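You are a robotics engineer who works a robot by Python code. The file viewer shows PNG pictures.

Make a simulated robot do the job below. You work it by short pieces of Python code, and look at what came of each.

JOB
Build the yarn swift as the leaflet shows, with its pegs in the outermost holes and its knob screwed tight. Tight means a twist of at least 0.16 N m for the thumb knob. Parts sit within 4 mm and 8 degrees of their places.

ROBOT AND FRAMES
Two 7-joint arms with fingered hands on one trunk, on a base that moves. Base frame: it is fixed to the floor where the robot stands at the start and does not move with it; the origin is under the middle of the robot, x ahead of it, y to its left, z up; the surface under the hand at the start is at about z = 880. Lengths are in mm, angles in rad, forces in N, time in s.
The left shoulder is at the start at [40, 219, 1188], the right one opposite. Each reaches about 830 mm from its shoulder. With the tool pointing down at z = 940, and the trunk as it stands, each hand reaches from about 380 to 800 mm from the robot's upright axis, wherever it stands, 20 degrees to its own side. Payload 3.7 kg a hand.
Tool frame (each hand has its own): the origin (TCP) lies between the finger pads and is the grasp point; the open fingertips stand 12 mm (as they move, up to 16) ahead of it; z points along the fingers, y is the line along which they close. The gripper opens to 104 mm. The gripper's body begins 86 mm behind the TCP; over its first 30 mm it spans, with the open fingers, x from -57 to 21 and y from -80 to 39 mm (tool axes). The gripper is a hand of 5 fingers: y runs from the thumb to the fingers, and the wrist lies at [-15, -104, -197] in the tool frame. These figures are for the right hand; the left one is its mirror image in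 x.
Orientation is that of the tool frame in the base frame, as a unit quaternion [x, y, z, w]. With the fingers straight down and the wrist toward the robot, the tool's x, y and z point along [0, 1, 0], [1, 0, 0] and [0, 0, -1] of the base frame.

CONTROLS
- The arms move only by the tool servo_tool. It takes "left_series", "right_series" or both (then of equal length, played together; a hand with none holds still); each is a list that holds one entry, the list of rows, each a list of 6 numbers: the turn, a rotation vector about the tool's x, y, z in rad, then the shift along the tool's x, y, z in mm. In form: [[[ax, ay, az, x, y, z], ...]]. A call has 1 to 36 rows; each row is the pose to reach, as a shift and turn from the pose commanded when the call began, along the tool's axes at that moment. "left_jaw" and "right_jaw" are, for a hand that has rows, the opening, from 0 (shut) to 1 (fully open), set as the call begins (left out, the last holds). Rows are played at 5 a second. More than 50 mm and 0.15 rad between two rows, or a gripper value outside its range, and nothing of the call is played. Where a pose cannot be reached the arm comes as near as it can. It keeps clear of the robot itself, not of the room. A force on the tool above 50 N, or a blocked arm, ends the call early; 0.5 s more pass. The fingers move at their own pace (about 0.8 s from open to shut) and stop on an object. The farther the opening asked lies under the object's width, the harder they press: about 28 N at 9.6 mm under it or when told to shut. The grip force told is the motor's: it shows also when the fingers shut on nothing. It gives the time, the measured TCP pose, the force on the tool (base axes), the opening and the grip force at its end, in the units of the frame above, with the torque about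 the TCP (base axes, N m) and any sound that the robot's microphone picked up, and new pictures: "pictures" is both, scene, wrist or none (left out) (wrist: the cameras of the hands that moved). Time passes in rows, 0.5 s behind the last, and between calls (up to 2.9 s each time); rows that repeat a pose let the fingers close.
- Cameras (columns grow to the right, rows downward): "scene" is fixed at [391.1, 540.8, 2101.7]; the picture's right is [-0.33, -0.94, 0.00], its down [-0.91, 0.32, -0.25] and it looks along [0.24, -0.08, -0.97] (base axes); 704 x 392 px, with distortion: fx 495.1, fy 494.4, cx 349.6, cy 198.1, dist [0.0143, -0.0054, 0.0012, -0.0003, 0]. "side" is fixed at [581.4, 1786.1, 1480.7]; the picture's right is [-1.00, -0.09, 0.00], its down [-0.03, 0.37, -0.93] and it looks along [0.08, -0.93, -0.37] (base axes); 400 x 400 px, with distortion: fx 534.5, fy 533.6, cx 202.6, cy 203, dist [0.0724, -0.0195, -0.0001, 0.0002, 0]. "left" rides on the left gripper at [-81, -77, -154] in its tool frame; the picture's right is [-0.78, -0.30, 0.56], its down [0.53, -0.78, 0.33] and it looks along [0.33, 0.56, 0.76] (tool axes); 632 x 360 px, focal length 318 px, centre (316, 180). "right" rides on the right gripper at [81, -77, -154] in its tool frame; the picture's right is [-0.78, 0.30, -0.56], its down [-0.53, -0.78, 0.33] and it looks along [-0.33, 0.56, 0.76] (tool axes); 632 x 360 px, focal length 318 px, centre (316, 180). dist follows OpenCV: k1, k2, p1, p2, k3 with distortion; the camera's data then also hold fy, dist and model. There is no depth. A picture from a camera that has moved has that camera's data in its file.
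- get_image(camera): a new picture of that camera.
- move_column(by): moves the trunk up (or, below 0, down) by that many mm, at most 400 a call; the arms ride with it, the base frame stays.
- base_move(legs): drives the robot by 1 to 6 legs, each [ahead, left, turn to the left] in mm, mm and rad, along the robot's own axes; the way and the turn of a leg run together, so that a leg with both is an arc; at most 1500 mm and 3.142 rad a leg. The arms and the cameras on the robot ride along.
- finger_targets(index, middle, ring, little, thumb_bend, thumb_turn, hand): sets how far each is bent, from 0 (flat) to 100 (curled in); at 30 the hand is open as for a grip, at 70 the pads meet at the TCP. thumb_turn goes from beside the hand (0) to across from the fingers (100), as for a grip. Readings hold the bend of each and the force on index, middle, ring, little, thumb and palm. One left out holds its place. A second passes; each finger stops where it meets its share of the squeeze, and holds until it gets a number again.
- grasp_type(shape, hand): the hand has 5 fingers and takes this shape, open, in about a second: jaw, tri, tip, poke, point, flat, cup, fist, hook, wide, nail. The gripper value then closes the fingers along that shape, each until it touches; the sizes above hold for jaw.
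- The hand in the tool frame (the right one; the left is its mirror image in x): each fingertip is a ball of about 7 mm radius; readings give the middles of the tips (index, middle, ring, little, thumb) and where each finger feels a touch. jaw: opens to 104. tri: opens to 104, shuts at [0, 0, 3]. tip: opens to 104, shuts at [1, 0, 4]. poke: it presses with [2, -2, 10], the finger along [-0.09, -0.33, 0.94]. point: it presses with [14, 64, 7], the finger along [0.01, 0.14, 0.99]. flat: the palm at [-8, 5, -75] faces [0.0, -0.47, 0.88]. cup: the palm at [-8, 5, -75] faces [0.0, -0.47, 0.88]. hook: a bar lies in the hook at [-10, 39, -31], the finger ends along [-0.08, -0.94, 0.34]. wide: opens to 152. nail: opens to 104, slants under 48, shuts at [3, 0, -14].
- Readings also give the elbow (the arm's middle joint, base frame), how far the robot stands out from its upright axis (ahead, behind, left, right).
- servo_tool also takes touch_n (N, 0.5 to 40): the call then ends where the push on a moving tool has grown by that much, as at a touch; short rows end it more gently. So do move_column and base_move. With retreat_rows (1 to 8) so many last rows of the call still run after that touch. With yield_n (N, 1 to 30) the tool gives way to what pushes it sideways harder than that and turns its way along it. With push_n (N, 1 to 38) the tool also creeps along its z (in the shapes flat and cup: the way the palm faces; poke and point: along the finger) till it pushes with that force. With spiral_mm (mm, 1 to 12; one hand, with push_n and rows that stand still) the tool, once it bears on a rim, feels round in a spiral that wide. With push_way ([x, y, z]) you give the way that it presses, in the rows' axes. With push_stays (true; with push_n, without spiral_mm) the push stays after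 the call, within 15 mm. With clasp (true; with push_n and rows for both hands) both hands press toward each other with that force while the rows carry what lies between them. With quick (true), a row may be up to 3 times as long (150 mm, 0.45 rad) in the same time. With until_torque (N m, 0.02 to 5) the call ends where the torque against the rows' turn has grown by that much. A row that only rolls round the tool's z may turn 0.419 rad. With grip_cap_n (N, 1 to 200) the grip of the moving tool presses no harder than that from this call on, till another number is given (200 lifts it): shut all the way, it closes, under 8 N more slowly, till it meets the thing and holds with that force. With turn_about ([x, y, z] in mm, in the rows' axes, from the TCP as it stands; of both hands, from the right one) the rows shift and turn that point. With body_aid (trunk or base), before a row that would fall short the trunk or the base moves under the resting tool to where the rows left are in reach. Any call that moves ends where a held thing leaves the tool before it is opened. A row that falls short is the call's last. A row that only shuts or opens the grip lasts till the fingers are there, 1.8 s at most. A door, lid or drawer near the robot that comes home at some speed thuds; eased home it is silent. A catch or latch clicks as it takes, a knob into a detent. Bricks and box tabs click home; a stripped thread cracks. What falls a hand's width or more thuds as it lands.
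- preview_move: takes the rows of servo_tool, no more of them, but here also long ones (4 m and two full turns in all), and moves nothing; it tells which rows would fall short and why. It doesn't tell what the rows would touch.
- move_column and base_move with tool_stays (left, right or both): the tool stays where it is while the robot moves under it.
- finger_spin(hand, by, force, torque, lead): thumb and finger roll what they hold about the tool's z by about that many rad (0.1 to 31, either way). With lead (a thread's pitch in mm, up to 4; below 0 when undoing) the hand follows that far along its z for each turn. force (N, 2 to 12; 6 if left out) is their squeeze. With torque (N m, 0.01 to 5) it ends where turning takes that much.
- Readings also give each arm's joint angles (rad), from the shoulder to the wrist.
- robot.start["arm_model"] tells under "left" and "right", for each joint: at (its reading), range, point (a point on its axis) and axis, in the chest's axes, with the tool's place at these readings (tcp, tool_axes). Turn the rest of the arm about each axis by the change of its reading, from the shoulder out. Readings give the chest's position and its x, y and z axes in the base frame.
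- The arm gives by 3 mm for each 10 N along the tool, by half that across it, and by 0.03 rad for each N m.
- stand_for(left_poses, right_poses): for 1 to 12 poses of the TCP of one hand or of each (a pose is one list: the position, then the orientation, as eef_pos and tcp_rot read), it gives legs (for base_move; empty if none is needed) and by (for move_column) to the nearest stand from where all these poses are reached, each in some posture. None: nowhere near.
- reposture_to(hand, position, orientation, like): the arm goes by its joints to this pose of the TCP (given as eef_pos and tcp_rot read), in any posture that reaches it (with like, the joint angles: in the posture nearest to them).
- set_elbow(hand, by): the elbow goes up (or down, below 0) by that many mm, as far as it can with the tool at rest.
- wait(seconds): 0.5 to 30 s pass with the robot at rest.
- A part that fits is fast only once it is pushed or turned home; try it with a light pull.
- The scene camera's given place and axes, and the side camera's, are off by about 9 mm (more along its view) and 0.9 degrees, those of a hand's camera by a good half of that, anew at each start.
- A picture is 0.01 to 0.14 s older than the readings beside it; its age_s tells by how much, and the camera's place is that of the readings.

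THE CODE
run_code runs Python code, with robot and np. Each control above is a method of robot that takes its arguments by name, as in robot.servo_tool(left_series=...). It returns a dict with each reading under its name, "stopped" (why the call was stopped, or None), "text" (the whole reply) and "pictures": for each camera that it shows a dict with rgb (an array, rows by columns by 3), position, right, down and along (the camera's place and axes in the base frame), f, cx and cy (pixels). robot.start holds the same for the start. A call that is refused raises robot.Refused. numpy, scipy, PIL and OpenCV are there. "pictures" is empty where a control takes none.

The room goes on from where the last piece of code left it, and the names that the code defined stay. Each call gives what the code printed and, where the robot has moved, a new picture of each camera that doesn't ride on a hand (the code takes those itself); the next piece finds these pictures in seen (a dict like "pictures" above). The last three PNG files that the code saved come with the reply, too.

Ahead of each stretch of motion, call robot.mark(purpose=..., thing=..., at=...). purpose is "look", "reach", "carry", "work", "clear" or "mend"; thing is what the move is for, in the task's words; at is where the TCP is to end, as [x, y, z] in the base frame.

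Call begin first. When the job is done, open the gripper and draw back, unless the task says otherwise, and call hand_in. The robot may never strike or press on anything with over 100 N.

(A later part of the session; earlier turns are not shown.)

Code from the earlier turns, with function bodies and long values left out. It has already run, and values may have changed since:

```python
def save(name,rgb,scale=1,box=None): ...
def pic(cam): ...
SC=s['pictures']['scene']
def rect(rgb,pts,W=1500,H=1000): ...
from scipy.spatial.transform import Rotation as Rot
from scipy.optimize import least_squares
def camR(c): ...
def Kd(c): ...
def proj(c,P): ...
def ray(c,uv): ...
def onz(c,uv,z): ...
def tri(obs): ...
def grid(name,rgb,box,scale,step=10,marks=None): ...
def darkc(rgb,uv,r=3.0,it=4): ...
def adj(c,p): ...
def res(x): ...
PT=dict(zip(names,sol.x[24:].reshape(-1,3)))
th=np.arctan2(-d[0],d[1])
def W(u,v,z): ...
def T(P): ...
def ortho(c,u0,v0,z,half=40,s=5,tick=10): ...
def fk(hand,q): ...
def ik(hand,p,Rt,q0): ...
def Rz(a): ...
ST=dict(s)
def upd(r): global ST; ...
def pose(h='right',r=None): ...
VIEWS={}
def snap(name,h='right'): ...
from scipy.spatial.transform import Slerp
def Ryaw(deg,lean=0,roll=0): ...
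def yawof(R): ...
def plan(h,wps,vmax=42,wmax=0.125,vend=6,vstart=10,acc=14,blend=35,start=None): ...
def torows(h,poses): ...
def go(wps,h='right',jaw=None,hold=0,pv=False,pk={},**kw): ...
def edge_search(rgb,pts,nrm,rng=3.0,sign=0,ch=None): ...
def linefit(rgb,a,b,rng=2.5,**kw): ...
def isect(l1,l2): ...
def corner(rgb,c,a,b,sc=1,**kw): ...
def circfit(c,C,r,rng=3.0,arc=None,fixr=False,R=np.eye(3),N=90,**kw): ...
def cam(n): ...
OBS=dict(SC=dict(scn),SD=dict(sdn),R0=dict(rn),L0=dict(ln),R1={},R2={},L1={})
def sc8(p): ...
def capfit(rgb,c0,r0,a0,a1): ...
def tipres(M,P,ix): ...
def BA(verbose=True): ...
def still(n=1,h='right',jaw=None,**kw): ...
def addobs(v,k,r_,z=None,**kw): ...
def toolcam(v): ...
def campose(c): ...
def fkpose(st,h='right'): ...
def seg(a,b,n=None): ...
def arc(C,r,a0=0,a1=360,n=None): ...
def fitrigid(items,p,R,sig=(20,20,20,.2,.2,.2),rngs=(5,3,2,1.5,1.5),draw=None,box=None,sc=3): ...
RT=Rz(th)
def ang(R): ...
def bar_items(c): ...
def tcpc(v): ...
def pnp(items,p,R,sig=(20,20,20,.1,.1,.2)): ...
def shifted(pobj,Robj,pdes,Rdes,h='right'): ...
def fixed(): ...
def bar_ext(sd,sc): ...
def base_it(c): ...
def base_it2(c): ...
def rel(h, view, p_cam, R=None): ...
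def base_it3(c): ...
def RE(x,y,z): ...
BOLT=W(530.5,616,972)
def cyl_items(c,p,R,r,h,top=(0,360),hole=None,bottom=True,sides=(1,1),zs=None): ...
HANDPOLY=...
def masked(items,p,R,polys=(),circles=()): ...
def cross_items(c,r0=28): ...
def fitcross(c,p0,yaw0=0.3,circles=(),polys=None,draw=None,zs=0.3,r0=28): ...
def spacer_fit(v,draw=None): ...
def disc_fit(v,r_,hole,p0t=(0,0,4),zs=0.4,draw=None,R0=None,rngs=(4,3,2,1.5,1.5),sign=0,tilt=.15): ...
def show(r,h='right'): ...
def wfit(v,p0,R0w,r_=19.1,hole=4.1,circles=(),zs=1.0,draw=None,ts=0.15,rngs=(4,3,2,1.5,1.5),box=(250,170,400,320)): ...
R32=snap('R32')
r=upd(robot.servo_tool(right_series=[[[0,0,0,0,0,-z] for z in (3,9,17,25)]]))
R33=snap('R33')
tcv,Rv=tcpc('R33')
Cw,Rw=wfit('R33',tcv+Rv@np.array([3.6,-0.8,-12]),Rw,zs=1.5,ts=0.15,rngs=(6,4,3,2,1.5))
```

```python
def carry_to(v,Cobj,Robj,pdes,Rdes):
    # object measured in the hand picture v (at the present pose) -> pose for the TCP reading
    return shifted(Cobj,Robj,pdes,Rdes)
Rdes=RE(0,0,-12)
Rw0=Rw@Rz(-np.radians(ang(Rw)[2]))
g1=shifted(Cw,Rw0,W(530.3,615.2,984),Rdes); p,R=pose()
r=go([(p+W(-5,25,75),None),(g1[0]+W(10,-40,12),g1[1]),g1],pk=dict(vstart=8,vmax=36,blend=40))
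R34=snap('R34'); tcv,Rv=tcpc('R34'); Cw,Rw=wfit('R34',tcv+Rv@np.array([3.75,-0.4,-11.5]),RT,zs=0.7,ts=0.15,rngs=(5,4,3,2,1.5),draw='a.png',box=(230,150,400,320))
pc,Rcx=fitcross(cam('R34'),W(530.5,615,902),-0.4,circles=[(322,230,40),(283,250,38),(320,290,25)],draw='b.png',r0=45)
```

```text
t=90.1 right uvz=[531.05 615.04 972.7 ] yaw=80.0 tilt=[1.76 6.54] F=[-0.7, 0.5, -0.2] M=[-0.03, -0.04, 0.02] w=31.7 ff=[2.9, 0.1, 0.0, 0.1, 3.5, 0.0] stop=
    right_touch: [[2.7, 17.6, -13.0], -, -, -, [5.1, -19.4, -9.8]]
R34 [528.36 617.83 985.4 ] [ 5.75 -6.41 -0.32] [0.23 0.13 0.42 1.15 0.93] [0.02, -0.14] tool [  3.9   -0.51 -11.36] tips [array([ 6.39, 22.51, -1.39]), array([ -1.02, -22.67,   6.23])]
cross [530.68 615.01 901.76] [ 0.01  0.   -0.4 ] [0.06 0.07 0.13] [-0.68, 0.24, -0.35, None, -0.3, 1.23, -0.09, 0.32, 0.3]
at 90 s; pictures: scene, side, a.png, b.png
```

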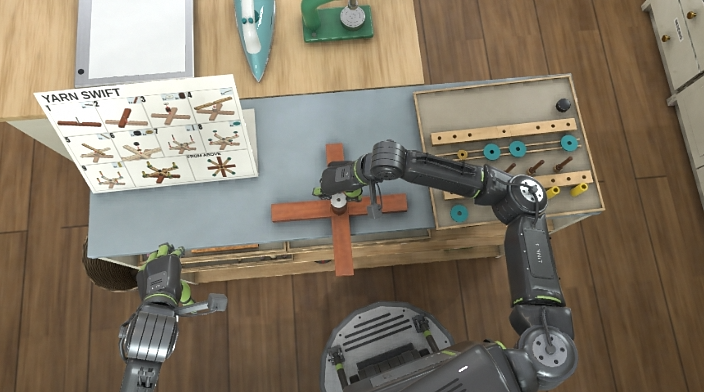

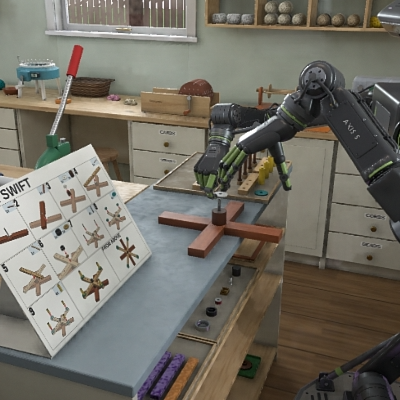

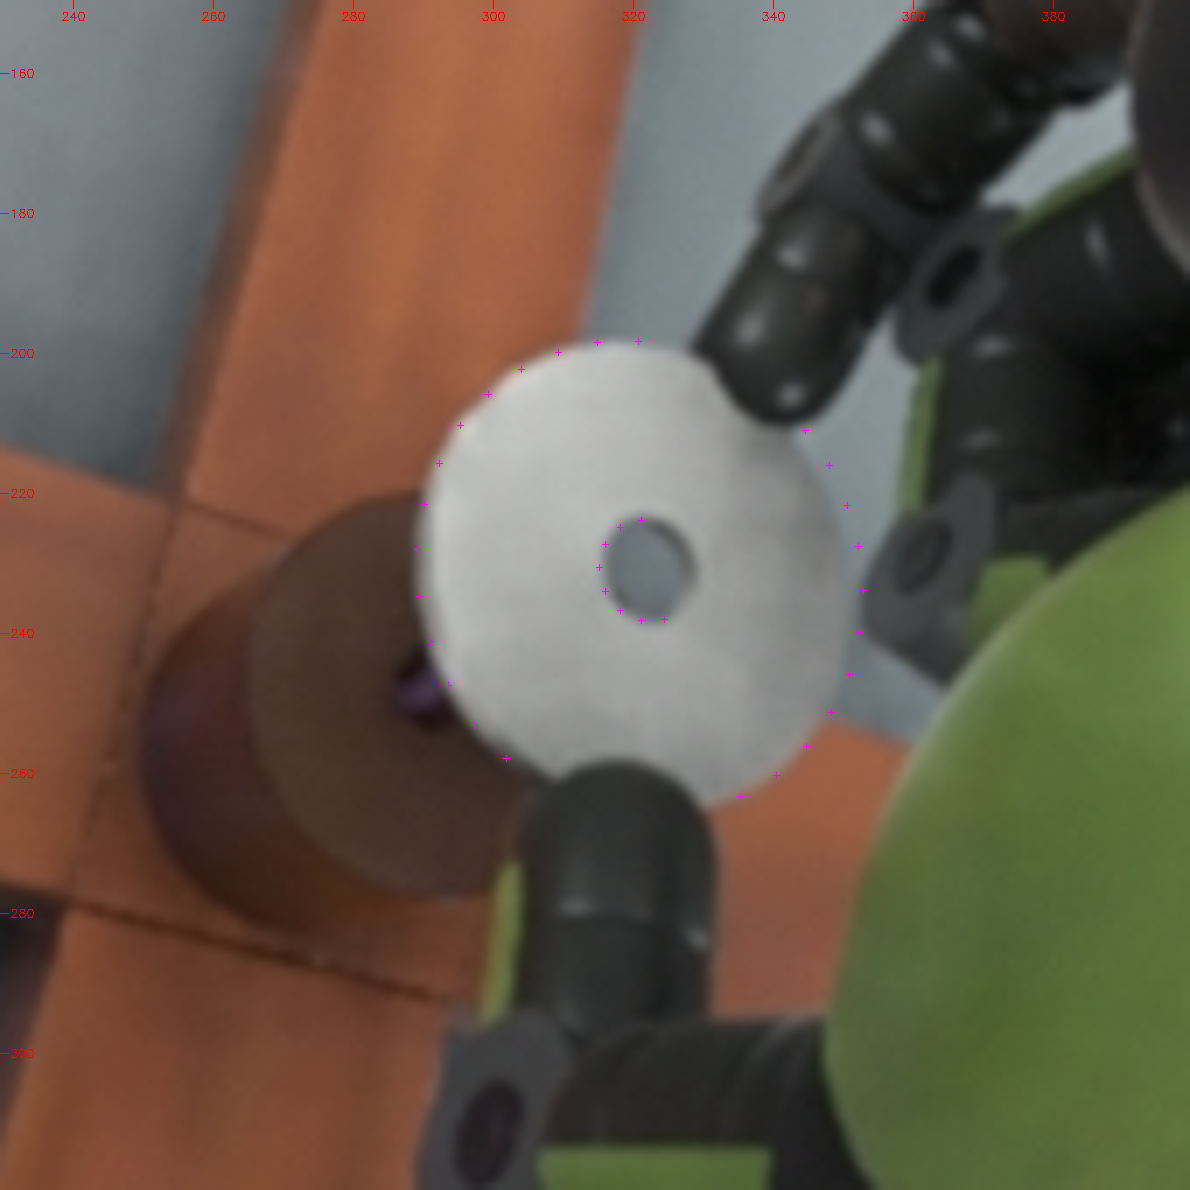

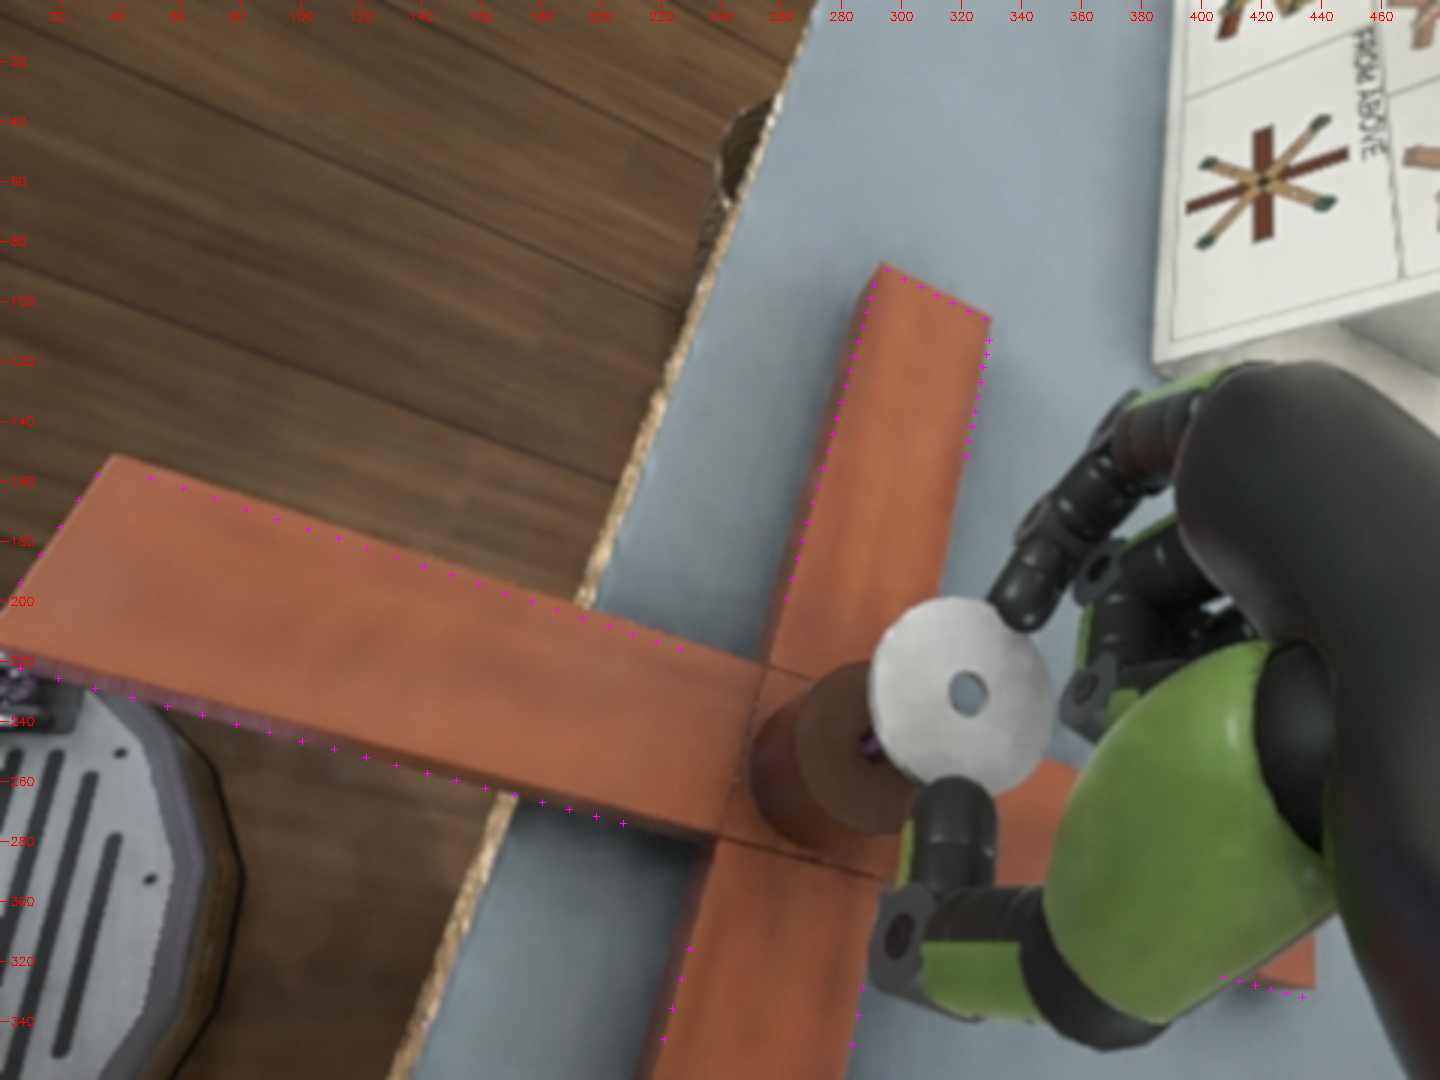

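```python
def box_edges(c,p,R,a,b,nrm,h):
    # top edge a-b of a box with side normal nrm (object axes), height h: the edges that this camera sees clearly
    a=np.array(a,float);b=np.array(b,float); m=p+R@((a+b)/2)
    if (R@np.array(nrm,float))@(c['position']-m)<=0: return [(c,seg(a,b))]
    q=proj(c,[m,m+R@[0,0,-h],m+R@(b-a)*0.01]); t=q[2]-q[0]; t/=np.linalg.norm(t); d=q[1]-q[0]; sep=abs(d[0]*t[1]-d[1]*t[0])
    lo=(c,seg(a-[0,0,h],b-[0,0,h]))
    return [(c,seg(a,b)),lo] if sep>7 else [lo]
def fitcross(c,p0,yaw0=-0.4,circles=(),polys=None,draw=None,zs=0.3,r0=28):
    R=RE(0,0,yaw0); its=[]
    for k in range(4):
        Q=Rz(k*np.pi/2)
        for a,b,n in (((r0,22,0),(164,22,0),(0,1,0)),((r0,-22,0),(164,-22,0),(0,-1,0)),((170,-17,0),(170,17,0),(1,0,0))): its+=box_edges(c,p0,R,Q@a,Q@b,Q@n,21.5)
    its=masked(its,p0,R,[HANDPOLY] if polys is None else polys,circles)
    p,R,sdv,er=fitrigid(its,p0,R,sig=(20,20,zs,.0005,.0005,.1),rngs=(3,2,1.5,1.5),draw=draw); print('cross',T(p),ang(R),sdv[:3],er); return p,R
def wfit(v,p0,R0w,r_=19.1,hole=4.2,thick=3,circles=(),zs=1.0,draw=None,ts=0.15,rngs=(3,2,1.5,1.5),box=(250,170,400,320),far=True):
    c=cam(v); tcv,Rv=tcpc(v); st=VIEWS[v]['st']
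    tips=np.array(st['right_fingertips'])@Rv.T+tcv; q=proj(c,tips)
    cs=list(circles)+[(q[0,0],q[0,1],13),(q[4,0],q[4,1],17)]+([(q[1,0],q[1,1],13)] if st['right_shape'] in('tri','jaw') else [])
    d=R0w.T@(c['position']-p0); a=np.degrees(np.arctan2(d[1],d[0]))
    its=[(c,arc((0,0,-thick),r_,a-80,a+80,n=40)),(c,arc((0,0,0),r_,a+90,a+270,n=45)),(c,arc((0,0,0),hole,a-80,a+80,n=14))]
    its=masked(its,p0,R0w,circles=cs)
    Cw,Rw,sdv,er=fitrigid(its,p0,R0w,sig=(5,5,zs,ts,ts,1e-4),rngs=rngs,draw=draw,box=box,sc=7)
    print(v,T(Cw),ang(Rw),sdv[:5],er,'tool',Rv.T@(Cw-tcv)); return Cw,Rw
c=cam('R34')
pc,Rcx=fitcross(c,W(530.5,615.8,902),circles=[(322,230,40),(283,250,38),(320,290,25),(300,320,25)],r0=45)
p0=W(530.5,615.8,938.7)
its=masked(cyl_items(c,p0,RT,19.7,36.5,top=(-120,120)),p0,RT,circles=[(321,231,37),(318,275,20)])
psp,_,sdv,er=fitrigid(its,p0,RT,sig=(5,5,0.2,.001,.001,1e-4),rngs=(3,2,1.5),draw='b.png',box=(230,190,350,300),sc=8); print('spacer',T(psp),sdv[:3],er)
Cw,Rw=wfit('R34',tcv+Rv@np.array([3.75,-0.5,-11.5]),RE(2,0,0),zs=0.5,ts=0.1,draw='a.png',box=(270,180,380,290),rngs=(2,1.5,1.5))
grid('c.png',pic('side')['rgb'],(195,175,245,225),18,10,marks=proj(cam('SD'),np.vstack([Cw+Rw@x for x in arc((0,0,0),19)[0][::5]]+[PT['bolt']])))
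```

```text
cross [530.67 617.94 901.38] [-0.01 -0.   -0.43] [0.05 0.06 0.11] [-0.42, 0.15, -0.24, -0.13, 0.18, -0.16, 0.15, 0.14, -0.02, -0.01]
spacer [530.11 617.83 938.66] [0.09 0.07 0.2 ] [-0.04, 0.16, -0.11, 0.52]
R34 [528.64 617.92 985.36] [ 1.52  0.44 -0.  ] [0.2  0.13 0.37 0.81 0.6 ] [-0.05, 0.01, 0.17] tool [  3.64  -0.37 -11.35]
at 90 s; pictures: b.png, a.png, c.png
```

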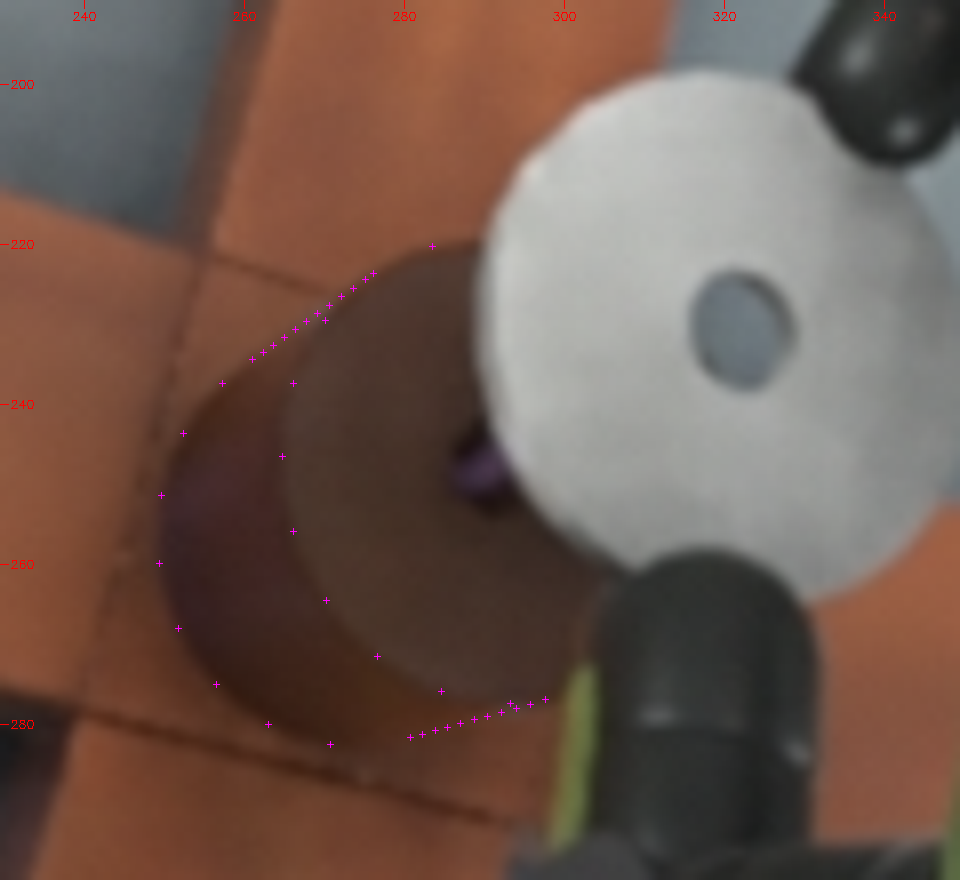

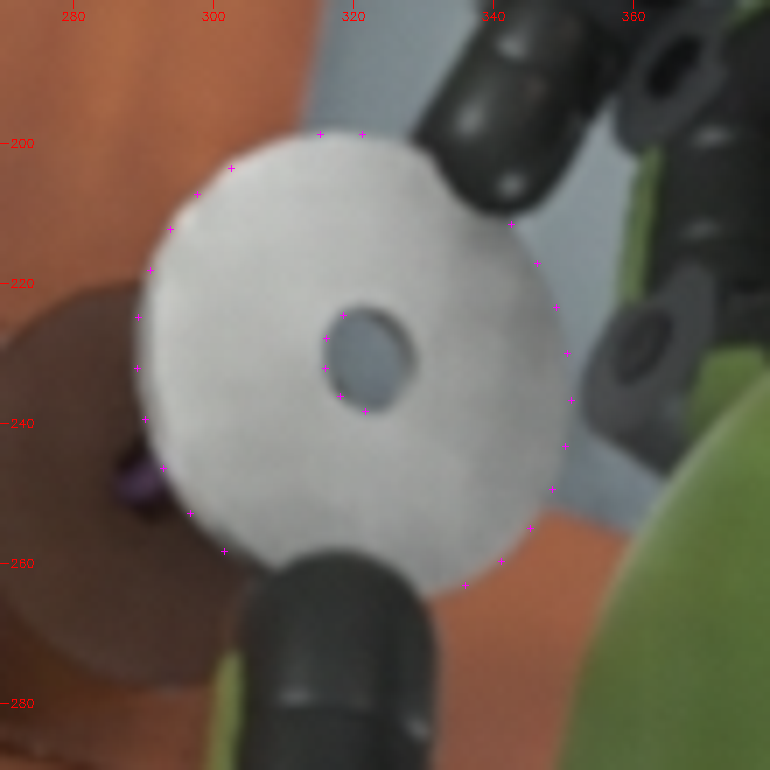

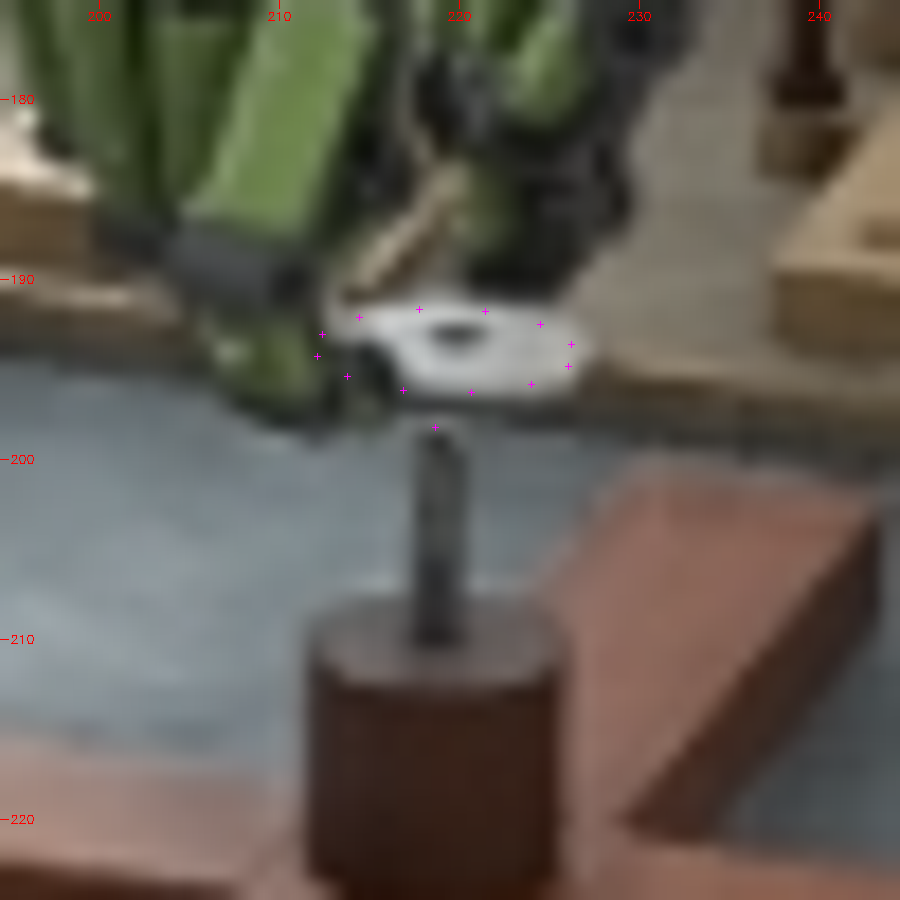

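```python
w=shifted(Cw,RT,W(530.4,617.9,977),RT)
r=go([w],pk=dict(vmax=4,vend=2,vstart=3))
R35=snap('R35'); c=cam('R35'); tcv,Rv=tcpc('R35')
def stackfit(v,p0,circles):
    c=cam(v); p0=np.array([p0[0],p0[1],938.7])
    its=masked(cyl_items(c,p0,RT,19.7,36.5,top=(-120,120)),p0,RT,circles=circles)
    psp,_,sdv,er=fitrigid(its,p0,RT,sig=(5,5,0.2,.001,.001,1e-4),rngs=(3,2,1.5)); print('spacer',T(psp),sdv[:3],er); return psp
psp=stackfit('R35',psp,[(321,231,37),(318,275,20)])
pc,Rcx=fitcross(c,pc,circles=[(322,230,40),(288,248,38),(320,290,25),(300,320,25)],r0=45)
Cw,Rw=wfit('R35',tcv+Rv@np.array([3.65,-0.4,-11.4]),Rw,zs=0.3,ts=0.05,rngs=(2,1.5,1.5))
grid('a.png',R35['rgb'],(295,205,350,260),16,10,marks=proj(c,np.vstack([x+[0,0,972-938.7] for x in arc(psp,3.6)[0][::5]])))
```

```text
t=91.1 right uvz=[533.36 614.49 963.9 ] yaw=80.0 tilt=[1.76 6.54] F=[-0.1, 0.9, 0.2] M=[0.0, 0.01, -0.01] w=31.0 ff=[2.8, 0.0, 0.1, 0.0, 3.4, 0.0] stop=
    right_touch: [[2.5, 18.4, -13.7], -, -, -, [2.6, -19.1, -10.2]]
spacer [529.2  615.67 938.66] [0.09 0.07 0.2 ] [-0.05, 0.09, -0.04, 0.99]
cross [530.13 616.17 899.78] [-0.03 -0.01 -0.47] [0.05 0.06 0.11] [0.04, 0.16, -0.39, -0.28, 0.21, -0.13, 0.03, 0.09, -0.03, 0.0]
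R35 [531.23 615.35 974.74] [2.88 0.48 0.01] [0.14 0.1  0.26 0.79 0.54] [0.07, -0.07, -0.1] tool [  3.61  -0.8  -11.38]
at 91 s; pictures: scene, side, a.png
```

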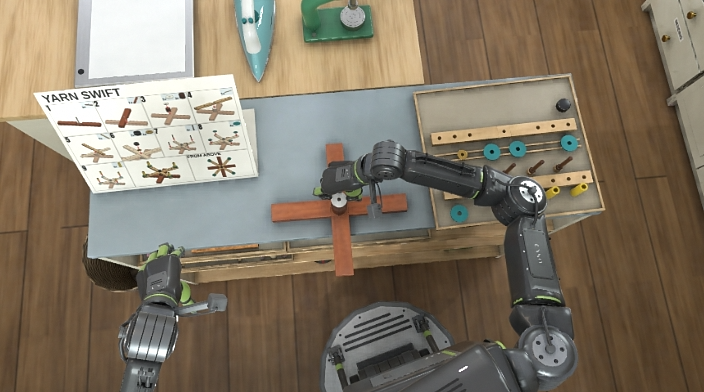

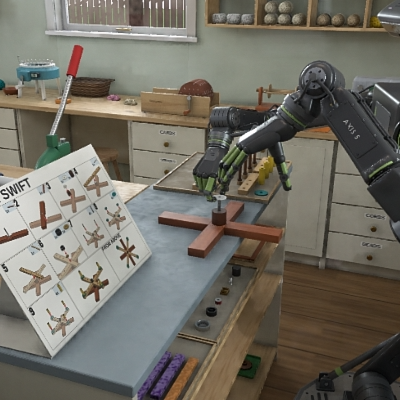

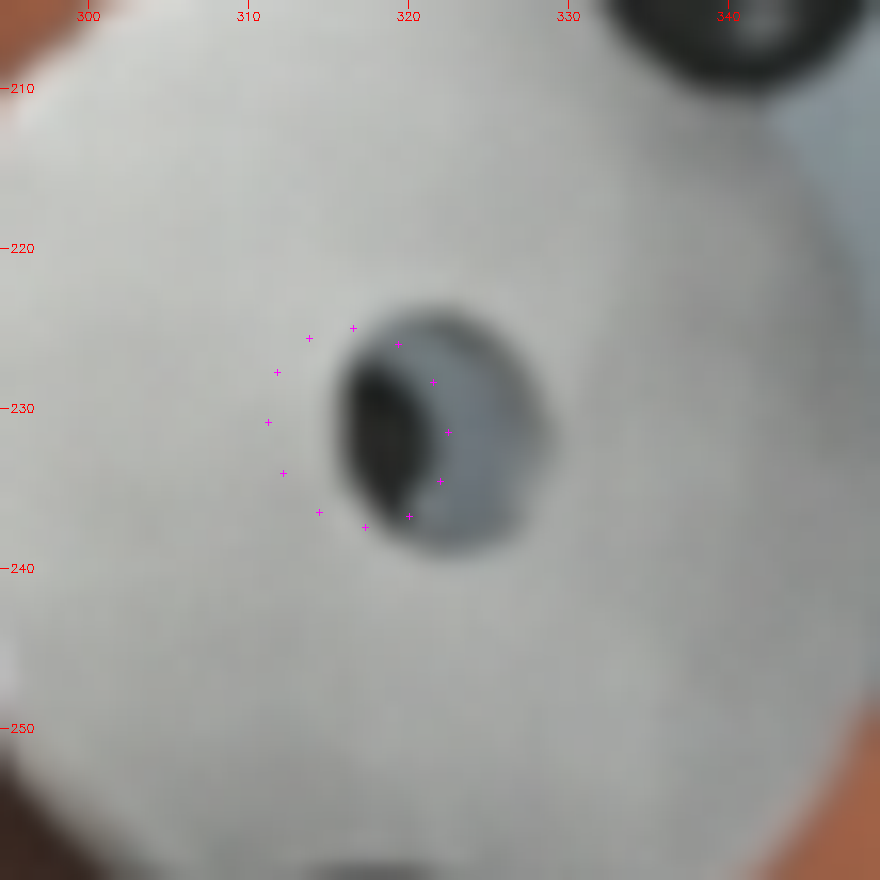

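```python
CROSS=W(530.4,616,902)
def tie(v,circles,r0=45,yaw0=-0.45,draw=None,polys=None):
    """shift view v's camera (and its TCP) so that the cross lies at CROSS"""
    c=cam(v); p,R=fitcross(c,CROSS,yaw0,circles=circles,r0=r0,zs=3,draw=draw,polys=polys)
    VIEWS[v]['position']=VIEWS[v]['position']+(CROSS-p); return CROSS-p
print(T(tie('R34',[(322,230,40),(283,250,38),(320,290,25),(300,320,25)])))
print(T(tie('R35',[(322,230,40),(288,248,38),(320,290,25),(300,320,25)])))
for v,cs in (('R34',[(321,231,37),(318,275,20)]),('R35',[(321,231,37),(318,275,20)])):
    psp=stackfit(v,CROSS,cs); tcv,Rv=tcpc(v)
    Cw,Rw=wfit(v,tcv+Rv@np.array([3.65,-0.4,-11.4]),Rw,zs=0.3,ts=0.05,rngs=(2,1.5,1.5))
c=cam('R35'); d=c['position']-CROSS; a=np.degrees(np.arctan2(d[1],d[0]))
for z in (971.5,972,972.5):
    print(z,T(circfit(c,onz(c,(315.7,233),z),3.6,rng=1.5,arc=[(a+130,a+235)],fixr=True,sign=1,N=120)[0]))
```

```text
cross [530.69 617.97 901.26] [-0.01  0.   -0.43] [0.05 0.06 0.13] [-0.19, 0.17, -0.22, -0.07, 0.16, -0.15, 0.25, 0.08, -0.06, -0.03]
[-0.29 -1.97  0.74]
cross [530.19 616.31 899.3 ] [-0.01  0.01 -0.47] [0.06 0.06 0.15] [0.12, 0.21, -0.27, -0.07, 0.12, -0.1, 0.53, -0.01, -0.05, -0.08]
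[ 0.21 -0.31  2.7 ]
spacer [530.   616.06 938.67] [0.09 0.07 0.19] [-0.05, 0.23, -0.09, 0.41]
R34 [528.37 615.94 986.1 ] [ 1.57  0.67 -0.  ] [0.14 0.1  0.26 0.77 0.52] [-0.07, 0.01, 0.22] tool [  3.63  -0.37 -11.35]
spacer [529.96 616.08 938.67] [0.09 0.07 0.2 ] [-0.08, 0.19, -0.06, 0.67]
R35 [531.44 615.03 977.44] [2.91 0.52 0.01] [0.14 0.1  0.26 0.85 0.55] [0.07, -0.05, -0.1] tool [  3.62  -0.81 -11.38]
971.5 [530.36 615.7  971.5 ]
972 [530.13 615.5  972.  ]
972.5 [529.9 615.3 972.5]
at 91 s; pictures: none, as the robot has not moved
```

```python
p,R=pose()
r=upd(robot.servo_tool(right_series=[torows('right',[(p+W(*d),R) for d in ((-1.1,0.75,-0.5),(-1.1,0.75,-1.5),(-1.1,0.75,-2.8))])])); show(r)
R36=snap('R36'); print(T(tie('R36',[(322,230,40),(288,248,38),(320,290,25),(300,320,25)])))
tcv,Rv=tcpc('R36'); c=cam('R36')
Cw,Rw=wfit('R36',tcv+Rv@np.array([3.65,-0.6,-11.4]),Rw,zs=0.3,ts=0.05,rngs=(2,1.5,1.5))
grid('a.png',R36['rgb'],(295,205,350,260),16,10,marks=proj(c,np.vstack([x for x in arc(W(530.2,615.8,972),3.6)[0][::5]])))
```

```text
t=92.2 right uvz=[531.83 614.   960.8 ] yaw=80.0 tilt=[1.76 6.54] F=[0.1, 0.6, 0.4] M=[-0.01, 0.0, 0.0] w=31.0 ff=[2.6, 0.0, 0.0, 0.0, 3.3, 0.0] stop=
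    right_touch: [[3.8, 16.8, -12.7], -, -, -, [2.9, -19.3, -9.5]]
cross [530.37 616.89 901.99] [-0.01  0.01 -0.51] [0.06 0.06 0.15] [0.06, 0.15, -0.3, -0.06, 0.1, -0.05, 0.48, 0.02, -0.11]
[ 0.03 -0.89  0.01]
R36 [530.49 615.89 973.45] [3.45 0.8  0.02] [0.14 0.1  0.26 0.81 0.64] [0.01, -0.04, -0.03] tool [  3.58  -0.9  -11.33]
at 92 s; pictures: scene, side, a.png
```

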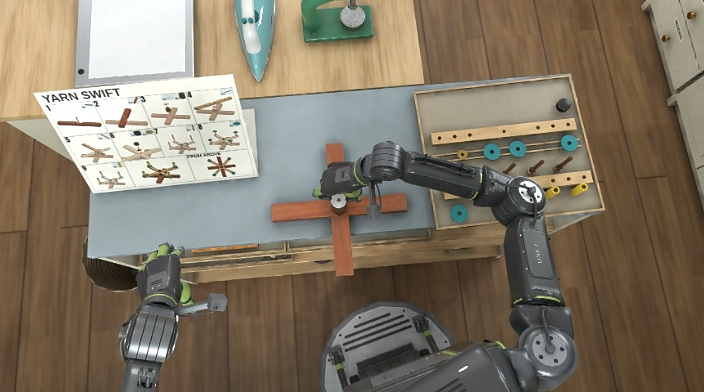

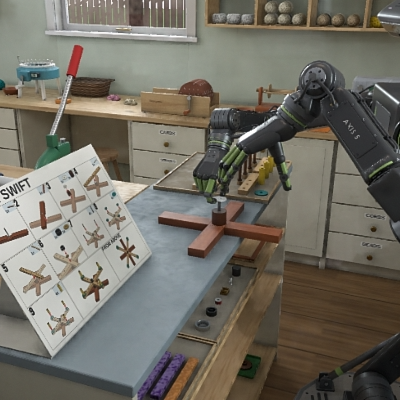

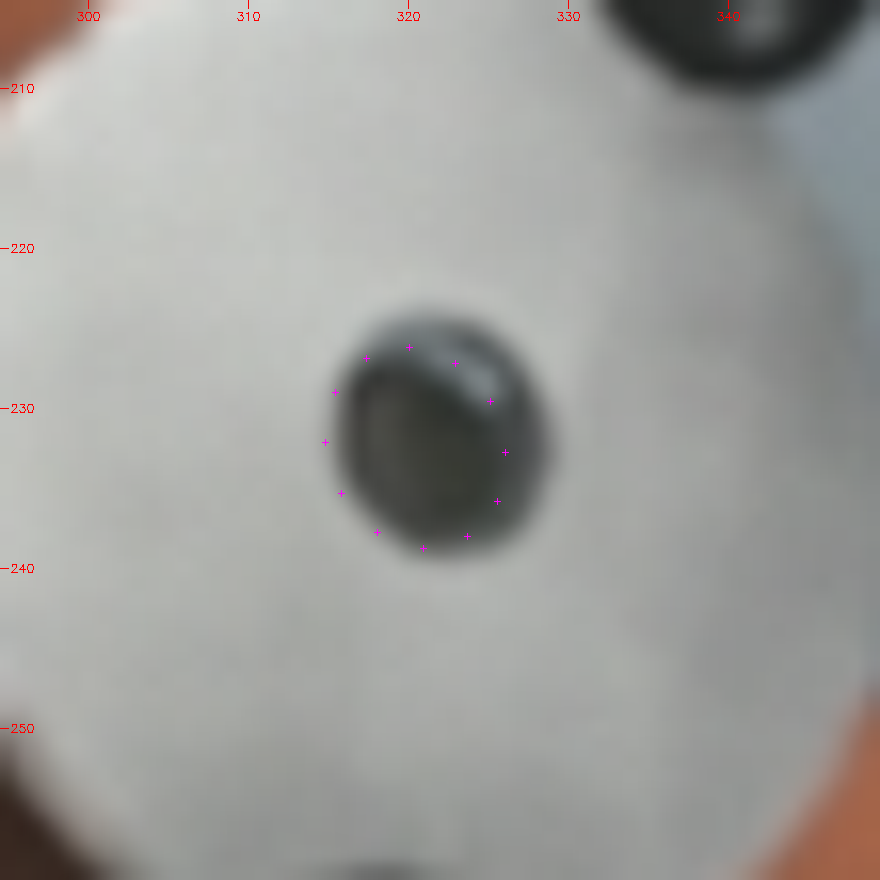

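```python
p,R=pose()
r=upd(robot.servo_tool(right_series=[torows('right',[(p+W(-0.2,-0.4,-z),R) for z in (1,2.5,5,9,14,19,23,26)])],touch_n=2)); show(r)
R37=snap('R37'); grid('a.png',R37['rgb'],(240,160,420,320),6,20)
```

```text
t=94.2 right uvz=[533.94 614.64 935.8 ] yaw=80.0 tilt=[1.76 6.54] F=[0.2, -0.3, -0.5] M=[-0.02, 0.02, -0.01] w=31.4 ff=[2.8, 0.1, 0.0, 0.0, 4.4, 0.0] stop=
    right_touch: [[3.1, 16.6, -14.6], -, -, -, [4.9, -19.2, -10.0]]
at 94 s; pictures: scene, side, a.png
```

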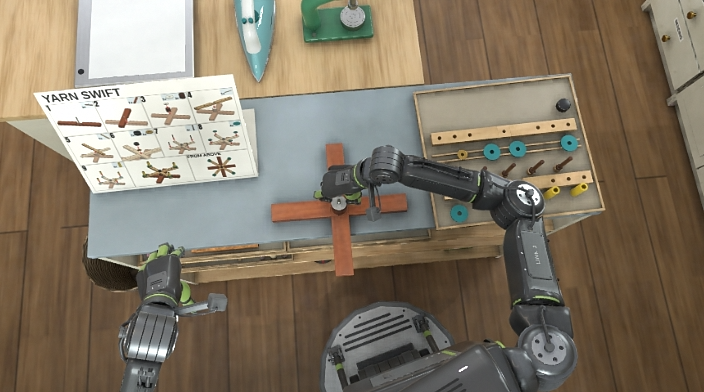

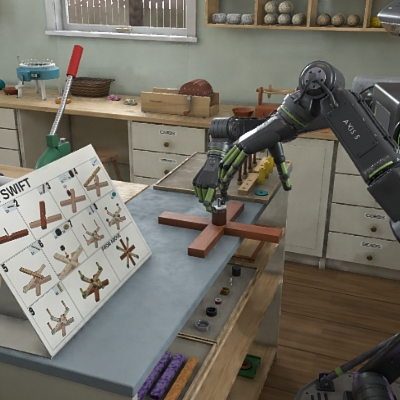

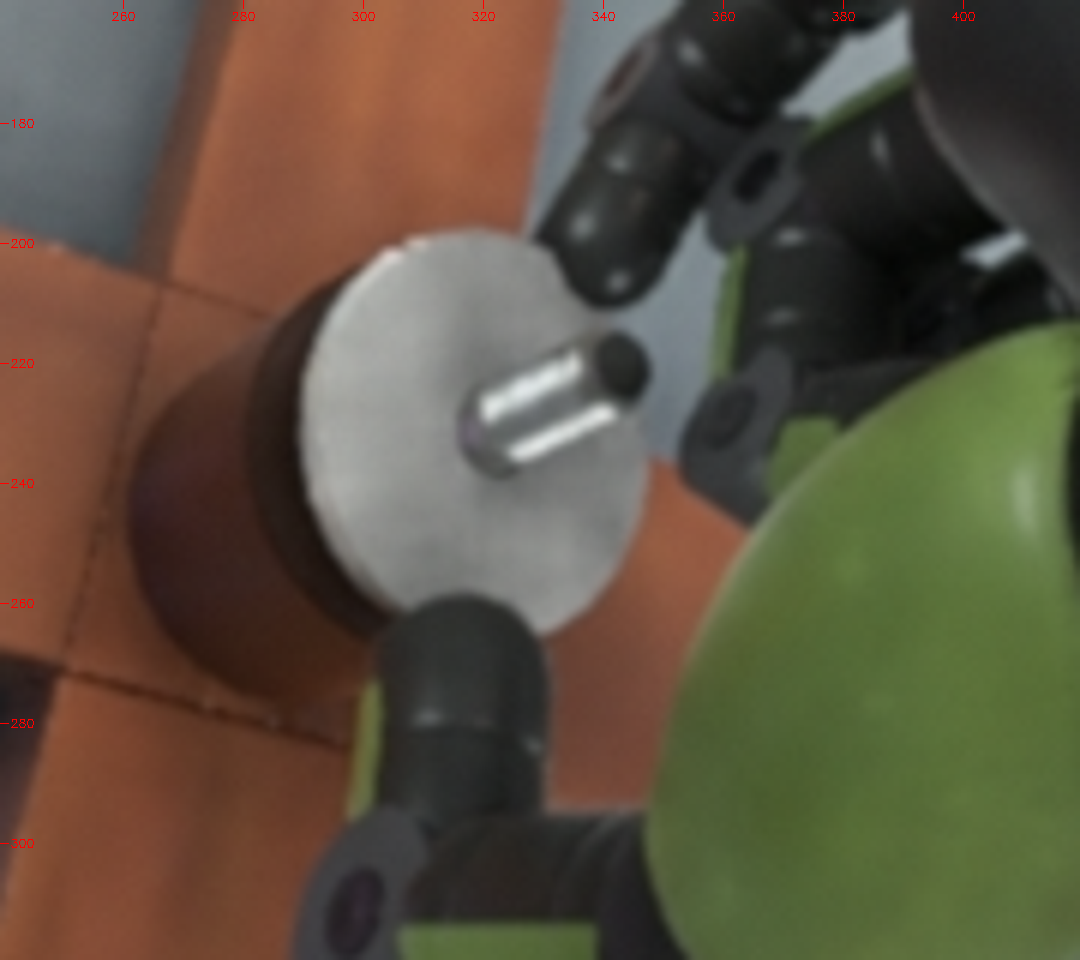

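```python
sd,sc=fixed()
old={k:PT[k].copy() for k in PT}
src=[];dst=[]
def trayfit(sc,keys,guess):
    src=[];dst=[]
    for k in keys:
        uv=darkc(sc['rgb'],proj(sc,guess(old[k]))[0],2.5)
        a=onz(cam('SC'),darkc(SC['rgb'],OBS['SC'][k],2.5),old[k][2]); b=onz(sc,uv,old[k][2]); src.append(T(a)[:2]); dst.append(T(b)[:2])
    src=np.array(src);dst=np.array(dst); m=src.mean(0)
    f=lambda x:((src-m)@Rz(x[2])[:2,:2].T+m+x[:2]-dst).ravel()
    so=least_squares(f,[0,0,0],loss='cauchy',f_scale=0.7); x=so.x; print(x[:2],np.degrees(x[2]),dict(zip(keys,so.fun.reshape(-1,2).round(1).tolist())))
    def g(P):
        t=T(P); q=Rz(x[2])[:2,:2]@(t[:2]-m)+m+x[:2]; return W(q[0],q[1],t[2])
    return g,np.degrees(x[2])
def guess(P):
    t=T(P); return W(t[0]-5-(t[1]-5)*0.029,t[1]+(t[0]-700)*0.029,t[2])
g,tyaw=trayfit(sc,['B0','B1','B2','Bc','B3','B4','B5','t1','t2','t3','brass','t4','A0'],guess)
NP={k:g(old[k]) for k in old if k[0] in 'ABtps' and k not in('spacer',) or k in('brass','knob')}
for k in ['A0','Ac','A5','B0','Bc','B5','p1','p2','p3','p4','s1','s2','s3','s4','t1','t2','t3','t4','brass']: print(k,T(NP[k]),end='; ')
def chest_ik(h,p,R,q0=None,tries=6):
    A=np.array(ST['chest axes']).T; pc_=A.T@(p-np.array(ST['chest position'])); best=None
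    rng=np.random.default_rng(0)
    for i in range(tries):
        q=np.array(q0 if q0 is not None else ST[h+'_joint angles'])+(rng.normal(size=7)*0.5 if i else 0)
        q,e,ea,pts=ik(h,pc_,A.T@R,q)
        if best is None or e+ea*300<best[1]+best[2]*300-0.5: best=(q,e,ea,pts[3])
        if best[1]<1: break
    return best
print()
ac=T(NP['Ac'])
def ends(c,psi,z,dl=135,dr=-170):
    e=np.array([-np.sin(np.radians(psi)),np.cos(np.radians(psi))])
    return (W(*(c[:2]+dl*e),z),Ryaw(psi)),(W(*(c[:2]+dr*e),z),Ryaw(psi))
for nm,c_,psi,z in [('pick',ac,tyaw,901),('up',ac,tyaw,1010),('p0',np.array([530,616]),0,990),('p20',np.array([530,616]),20,990),('p30',np.array([530,616]),30,990),('p45',np.array([530,616]),45,990),('p45lo',np.array([530,616]),45,955)]:
    l,r_=ends(c_,psi,z)
    for h,ps_ in (('left',l),('right',r_)):
        q,e,ea,el=chest_ik(h,*ps_); print(nm,h,round(e,1),round(ea,3),q,el.round())
```

```text
[-10.94  -1.06] 1.6497651602805918 {'B0': [-1.1, 0.2], 'B1': [-1.3, -0.1], 'B2': [-0.6, -0.3], 'Bc': [0.2, -0.1], 'B3': [-0.1, -0.2], 'B4': [0.2, 0.1], 'B5': [0.3, 0.2], 't1': [0.4, 0.0], 't2': [-0.0, -0.0], 't3': [-0.3, -0.4], 'brass': [0.1, -0.4], 't4': [0.2, 1.0], 'A0': [10.1, 0.6]}
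A0 [541.25 329.83 904.46]; Ac [545.79 160.32 895.89]; A5 [550.26  -9.67 904.45]; B0 [687.73 340.92 904.49]; Bc [691.85 171.09 904.49]; B5 [696.05   1.36 904.45]; p1 [577.19 258.64 973.96]; p2 [578.41 188.22 973.91]; p3 [580.48 118.17 973.91]; p4 [582.7   48.85 973.96]; s1 [510.69 226.33 943.89]; s2 [512.51 156.65 943.89]; s3 [514.27  86.81 943.89]; s4 [515.91  16.86 943.88]; t1 [640.9  210.17 900.16]; t2 [642.42 141.88 900.18]; t3 [645.94   6.64 900.17]; t4 [488.77 316.4  892.69]; brass [641.16 286.39 898.4 ]; 
pick left 115.2 0.275 [ 0.99 -0.35 -1.27  1.22  0.26 -1.72  1.31] [ 285.   91. -153.]
pick right 0.0 0.0 [ 0.79  1.84 -1.31  1.69  1.62 -0.42  0.14] [  -6. -531.   51.]
up left 108.0 0.368 [ 1.94 -0.35 -1.88  1.19  1.41 -1.27  1.77] [311.  91. 101.]
up right 0.0 0.0 [ 1.    1.93 -1.15  1.73  1.7  -0.78  0.08] [ -38. -524.   59.]
p0 left 0.0 0.0 [ 0.98  0.61 -0.79  1.9   0.78 -1.57  0.63] [ 268.  389. -135.]
p0 right 0.1 0.0 [ 1.23  0.73 -1.19  2.2   0.78 -1.84  1.48] [ 275. -419.  -75.]
p20 left 0.0 0.0 [ 0.99  0.62 -0.87  2.1   0.64 -1.84  1.08] [ 268.  389. -135.]
p20 right 0.1 0.0 [ 1.25  0.8  -1.18  2.    0.88 -1.46  1.01] [ 263. -435.  -65.]
p30 left 0.0 0.0 [ 1.1   0.63 -1.04  2.16  0.68 -1.94  1.39] [ 281.  391. -109.]
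p30 right 0.0 0.0 [ 1.26  0.77 -1.17  1.85  0.97 -1.32  0.75] [ 269. -429.  -64.]
p45 left 0.0 0.0 [ 1.62  0.6  -1.62  2.2   1.03 -1.86  2.06] [311. 380.  14.]
p45 right 0.0 0.0 [ 1.29  0.68 -1.16  1.6   1.15 -1.19  0.34] [ 289. -405.  -64.]
p45lo left 0.0 0.0 [ 1.47  0.6  -1.6   2.19  0.89 -1.88  2.04] [310. 380. -26.]
p45lo right 0.0 0.0 [ 1.23  0.68 -1.18  1.6   1.1  -1.13  0.34] [ 284. -405.  -80.]
at 94 s; pictures: none, as the robot has not moved
```

```python
def stand_ik(h,p,R,ru,rv,hd,q0,cz=1187):
    A=Rz(th+np.radians(hd)); return ik(h,A.T@(p-W(ru,rv,cz)),A.T@R,np.array(q0))
rb=T([*ST['robot x, y, heading'][:2],0]); print(rb,np.degrees(ST['robot x, y, heading'][2]-th))
ql=[0.98,0.61,-0.79,1.9,0.78,-1.57,0.63]; qr=[1.23,0.73,-1.19,2.2,0.78,-1.84,1.48]
for ru,rv,hd in [(59,485,0),(59,485,-8),(59,485,-15),(59,400,0),(59,400,-8)]:
    for nm,c_,psi,z in [('pick',ac,tyaw,901),('up',ac,tyaw,1010),('p0',np.array([530,616]),0,990),('p20',np.array([530,616]),20,990)]:
        l,r_=ends(c_,psi,z); out=f'{rv} {hd} {nm}'
        for h,ps_,q0 in (('left',l,ql),('right',r_,qr)):
            q,e,ea,pts=stand_ik(h,*ps_,ru,rv,hd,q0); out+=f' | {h} {e:.0f} {q} elz {pts[3][2]:.0f}'
        print(out)
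```

```text
[ 59.19 484.79   0.  ] 14.59317238984348
485 0 pick | left 0 [ 1.01 -0.33 -1.2   1.18  0.22 -1.64  1.24] elz -148 | right 0 [ 0.99  1.41 -1.18  1.55  1.39 -0.74  0.15] elz -32
485 0 up | left 0 [ 1.26 -0.35 -1.13  1.23  0.42 -1.8   1.24] elz -80 | right 0 [ 1.14  1.43 -1.02  1.59  1.44 -1.05  0.12] elz -15
485 0 p0 | left 0 [ 0.78  0.98 -0.6   2.12  0.86 -1.56  0.77] elz -119 | right 0 [ 1.29  0.43 -1.26  1.98  0.75 -1.74  1.34] elz -76
485 0 p20 | left 0 [ 0.77  0.92 -0.63  2.31  0.7  -1.89  1.19] elz -132 | right 0 [ 1.31  0.45 -1.24  1.75  0.88 -1.4   0.87] elz -68
485 -8 pick | left 0 [ 0.99 -0.18 -1.15  1.33  0.21 -1.73  1.29] elz -161 | right 0 [ 1.1   1.17 -1.2   1.43  1.34 -0.83  0.1 ] elz -58
485 -8 up | left 0 [ 1.2  -0.21 -1.06  1.37  0.36 -1.91  1.26] elz -99 | right 0 [ 1.25  1.18 -1.06  1.48  1.37 -1.13  0.09] elz -34
485 -8 p0 | left 0 [ 0.58  1.25 -0.45  2.22  0.94 -1.45  0.89] elz -79 | right 0 [ 1.31  0.27 -1.29  1.86  0.75 -1.68  1.27] elz -73
485 -8 p20 | left 0 [ 0.6   1.16 -0.47  2.41  0.79 -1.83  1.32] elz -100 | right 0 [ 1.34  0.26 -1.27  1.6   0.9  -1.35  0.79] elz -65
485 -15 pick | left 0 [ 0.96 -0.04 -1.1   1.46  0.2  -1.8   1.33] elz -172 | right 0 [ 1.17  0.96 -1.23  1.31  1.33 -0.88  0.04] elz -70
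485 -15 up | left 0 [ 1.25 -0.03 -1.12  1.5   0.49 -1.95  1.39] elz -90 | right 0 [ 1.32  0.96 -1.1   1.35  1.34 -1.15  0.05] elz -40
485 -15 p0 | left 0 [ 0.28  1.73 -0.37  2.3   1.04 -1.07  1.14] elz 47 | right 0 [ 1.33  0.13 -1.32  1.75  0.75 -1.62  1.21] elz -70
485 -15 p20 | left 7 [ 0.5   1.53 -0.49  2.46  0.94 -1.57  1.51] elz -9 | right 0 [ 1.36  0.11 -1.29  1.47  0.92 -1.3   0.71] elz -61
400 0 pick | left 0 [ 0.95 -0.07 -1.16  1.52  0.25 -1.73  1.21] elz -175 | right 0 [ 1.    1.35 -1.19  1.78  1.1  -0.83  0.53] elz -41
400 0 up | left 0 [ 1.17 -0.11 -1.07  1.57  0.42 -1.91  1.19] elz -113 | right 0 [ 1.16  1.37 -1.03  1.82  1.27 -1.13  0.43] elz -22
400 0 p0 | left 0 [ 0.65  1.2  -0.47  2.01  1.03 -1.34  0.6 ] elz -85 | right 0 [ 1.32  0.16 -1.31  1.79  0.71 -1.78  1.41] elz -72
400 0 p20 | left 0 [ 0.59  1.23 -0.46  2.24  0.86 -1.58  1.08] elz -84 | right 0 [ 1.34  0.2  -1.28  1.58  0.82 -1.43  0.94] elz -64
400 -8 pick | left 0 [ 0.92  0.07 -1.11  1.65  0.24 -1.8   1.26] elz -184 | right 0 [ 1.09  1.11 -1.22  1.66  1.09 -0.91  0.45] elz -66
400 -8 up | left 0 [ 1.23  0.08 -1.13  1.69  0.56 -1.94  1.35] elz -95 | right 0 [ 1.25  1.12 -1.08  1.7   1.22 -1.18  0.39] elz -40
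400 -8 p0 | left 0 [ 0.3   1.69 -0.38  2.11  1.18 -0.95  0.81] elz 36 | right 0 [ 1.34  0.01 -1.34  1.66  0.71 -1.7   1.34] elz -67
400 -8 p20 | left 0 [ 0.26  1.78 -0.38  2.33  0.99 -1.16  1.39] elz 63 | right 0 [ 1.36  0.02 -1.31  1.43  0.84 -1.36  0.86] elz -59
at 94 s; pictures: none, as the robot has not moved
```

```python
p,R=pose()
robot.mark(purpose='clear',thing='white washer',at=(p+[0,0,110]).tolist())
r=go([(p+[0,0,-3],None)],jaw=0.45,hold=1,pk=dict(vmax=3,vstart=2,vend=2))
r=go([(p+W(0,0,45),None),(p+W(5,-50,115),Ryaw(62))],pk=dict(vstart=6,vend=20))
R38=snap('R38'); grid('a.png',R38['rgb'],(100,120,400,360),4,20)
l,r_=ends(ac,tyaw,901)
robot.mark(purpose='reach',thing='lower arm (notch up)',at=r_[0].tolist())
r=upd(robot.base_move(legs=[[0,0,float(np.radians(-22.5))]])); show(r); show(r,'left'); print(r['robot x, y, heading'])
def plan2(wl,wr,**pk):
    a=plan('left',wl,**pk); b=plan('right',wr,**pk); n=max(len(a),len(b))
    def resample(h,ps):
        if len(ps)==n: return ps
        p0,R0_=pose(h); P=np.array([p0]+[x[0] for x in ps]); sl=Slerp(np.arange(len(ps)+1),Rot.from_matrix([R0_]+[x[1] for x in ps]))
        ts=np.linspace(0,len(ps),n+1)[1:]
        return [(np.array([np.interp(t,np.arange(len(P)),P[:,j]) for j in range(3)]),sl(t).as_matrix()) for t in ts]
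    return torows('left',resample('left',a)),torows('right',resample('right',b))
wl=[(l[0]+W(0,40,165),l[1]),(l[0]+[0,0,90],None)]; wr=[(r_[0]+W(0,40,150),Ryaw(5)),(r_[0]+[0,0,90],r_[1])]
rl,rr=plan2(wl,wr,wmax=0.13)
print(robot.preview_move(left_series=[rl],right_series=[rr])['text'])
```

```text
t=95.3 right uvz=[533.57 614.85 931.6 ] yaw=80.0 tilt=[1.87 6.51] F=[0.6, -0.6, 0.2] M=[-0.03, -0.02, 0.02] w=47.4 ff=[0.0, 0.1, 0.1, 0.1, 0.0, 0.1] stop=
t=96.9 right uvz=[ 538.1   564.52 1051.8 ] yaw=61.8 tilt=[-0.45  0.42] F=[-0.6, -0.3, 0.0] M=[0.02, 0.03, -0.02] w=47.4 ff=[0.0, 0.1, 0.1, 0.0, 0.1, 0.0] stop=
t=98.7 right uvz=[ 534.87  371.69 1051.8 ] yaw=39.2 tilt=[-0.32  0.34] F=[0.1, 0.3, -0.4] M=[0.02, 0.01, -0.04] w=47.4 ff=[0.0, 0.0, 0.0, 0.0, 0.1, 0.0] stop=
t=98.7 left uvz=[ 504.01  777.17 1136.8 ] yaw=-8.3 tilt=[ 0.06 -0.1 ] F=[-0.1, -0.1, 0.1] M=[-0.01, -0.01, 0.0] w=103.6 ff=[0.1, 0.0, 0.0, 0.0, 0.0, 0.0] stop=
[174.8, 449.8, -0.394]
every row is in reach
left fingertips at the last pose, as now bent (base frame): [[653.0, 132.0, 988.0], [658.0, 149.0, 987.0], [662.0, 165.0, 991.0], [663.0, 181.0, 1010.0], [540.0, 164.0, 989.0]]
right fingertips at the last pose, as now bent (base frame): [[562.0, -151.0, 1005.0], [525.0, -153.0, 1038.0], [519.0, -168.0, 1047.0], [515.0, -178.0, 1053.0], [500.0, -137.0, 1005.0]]
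at 99 s; pictures: scene, side, a.png
```

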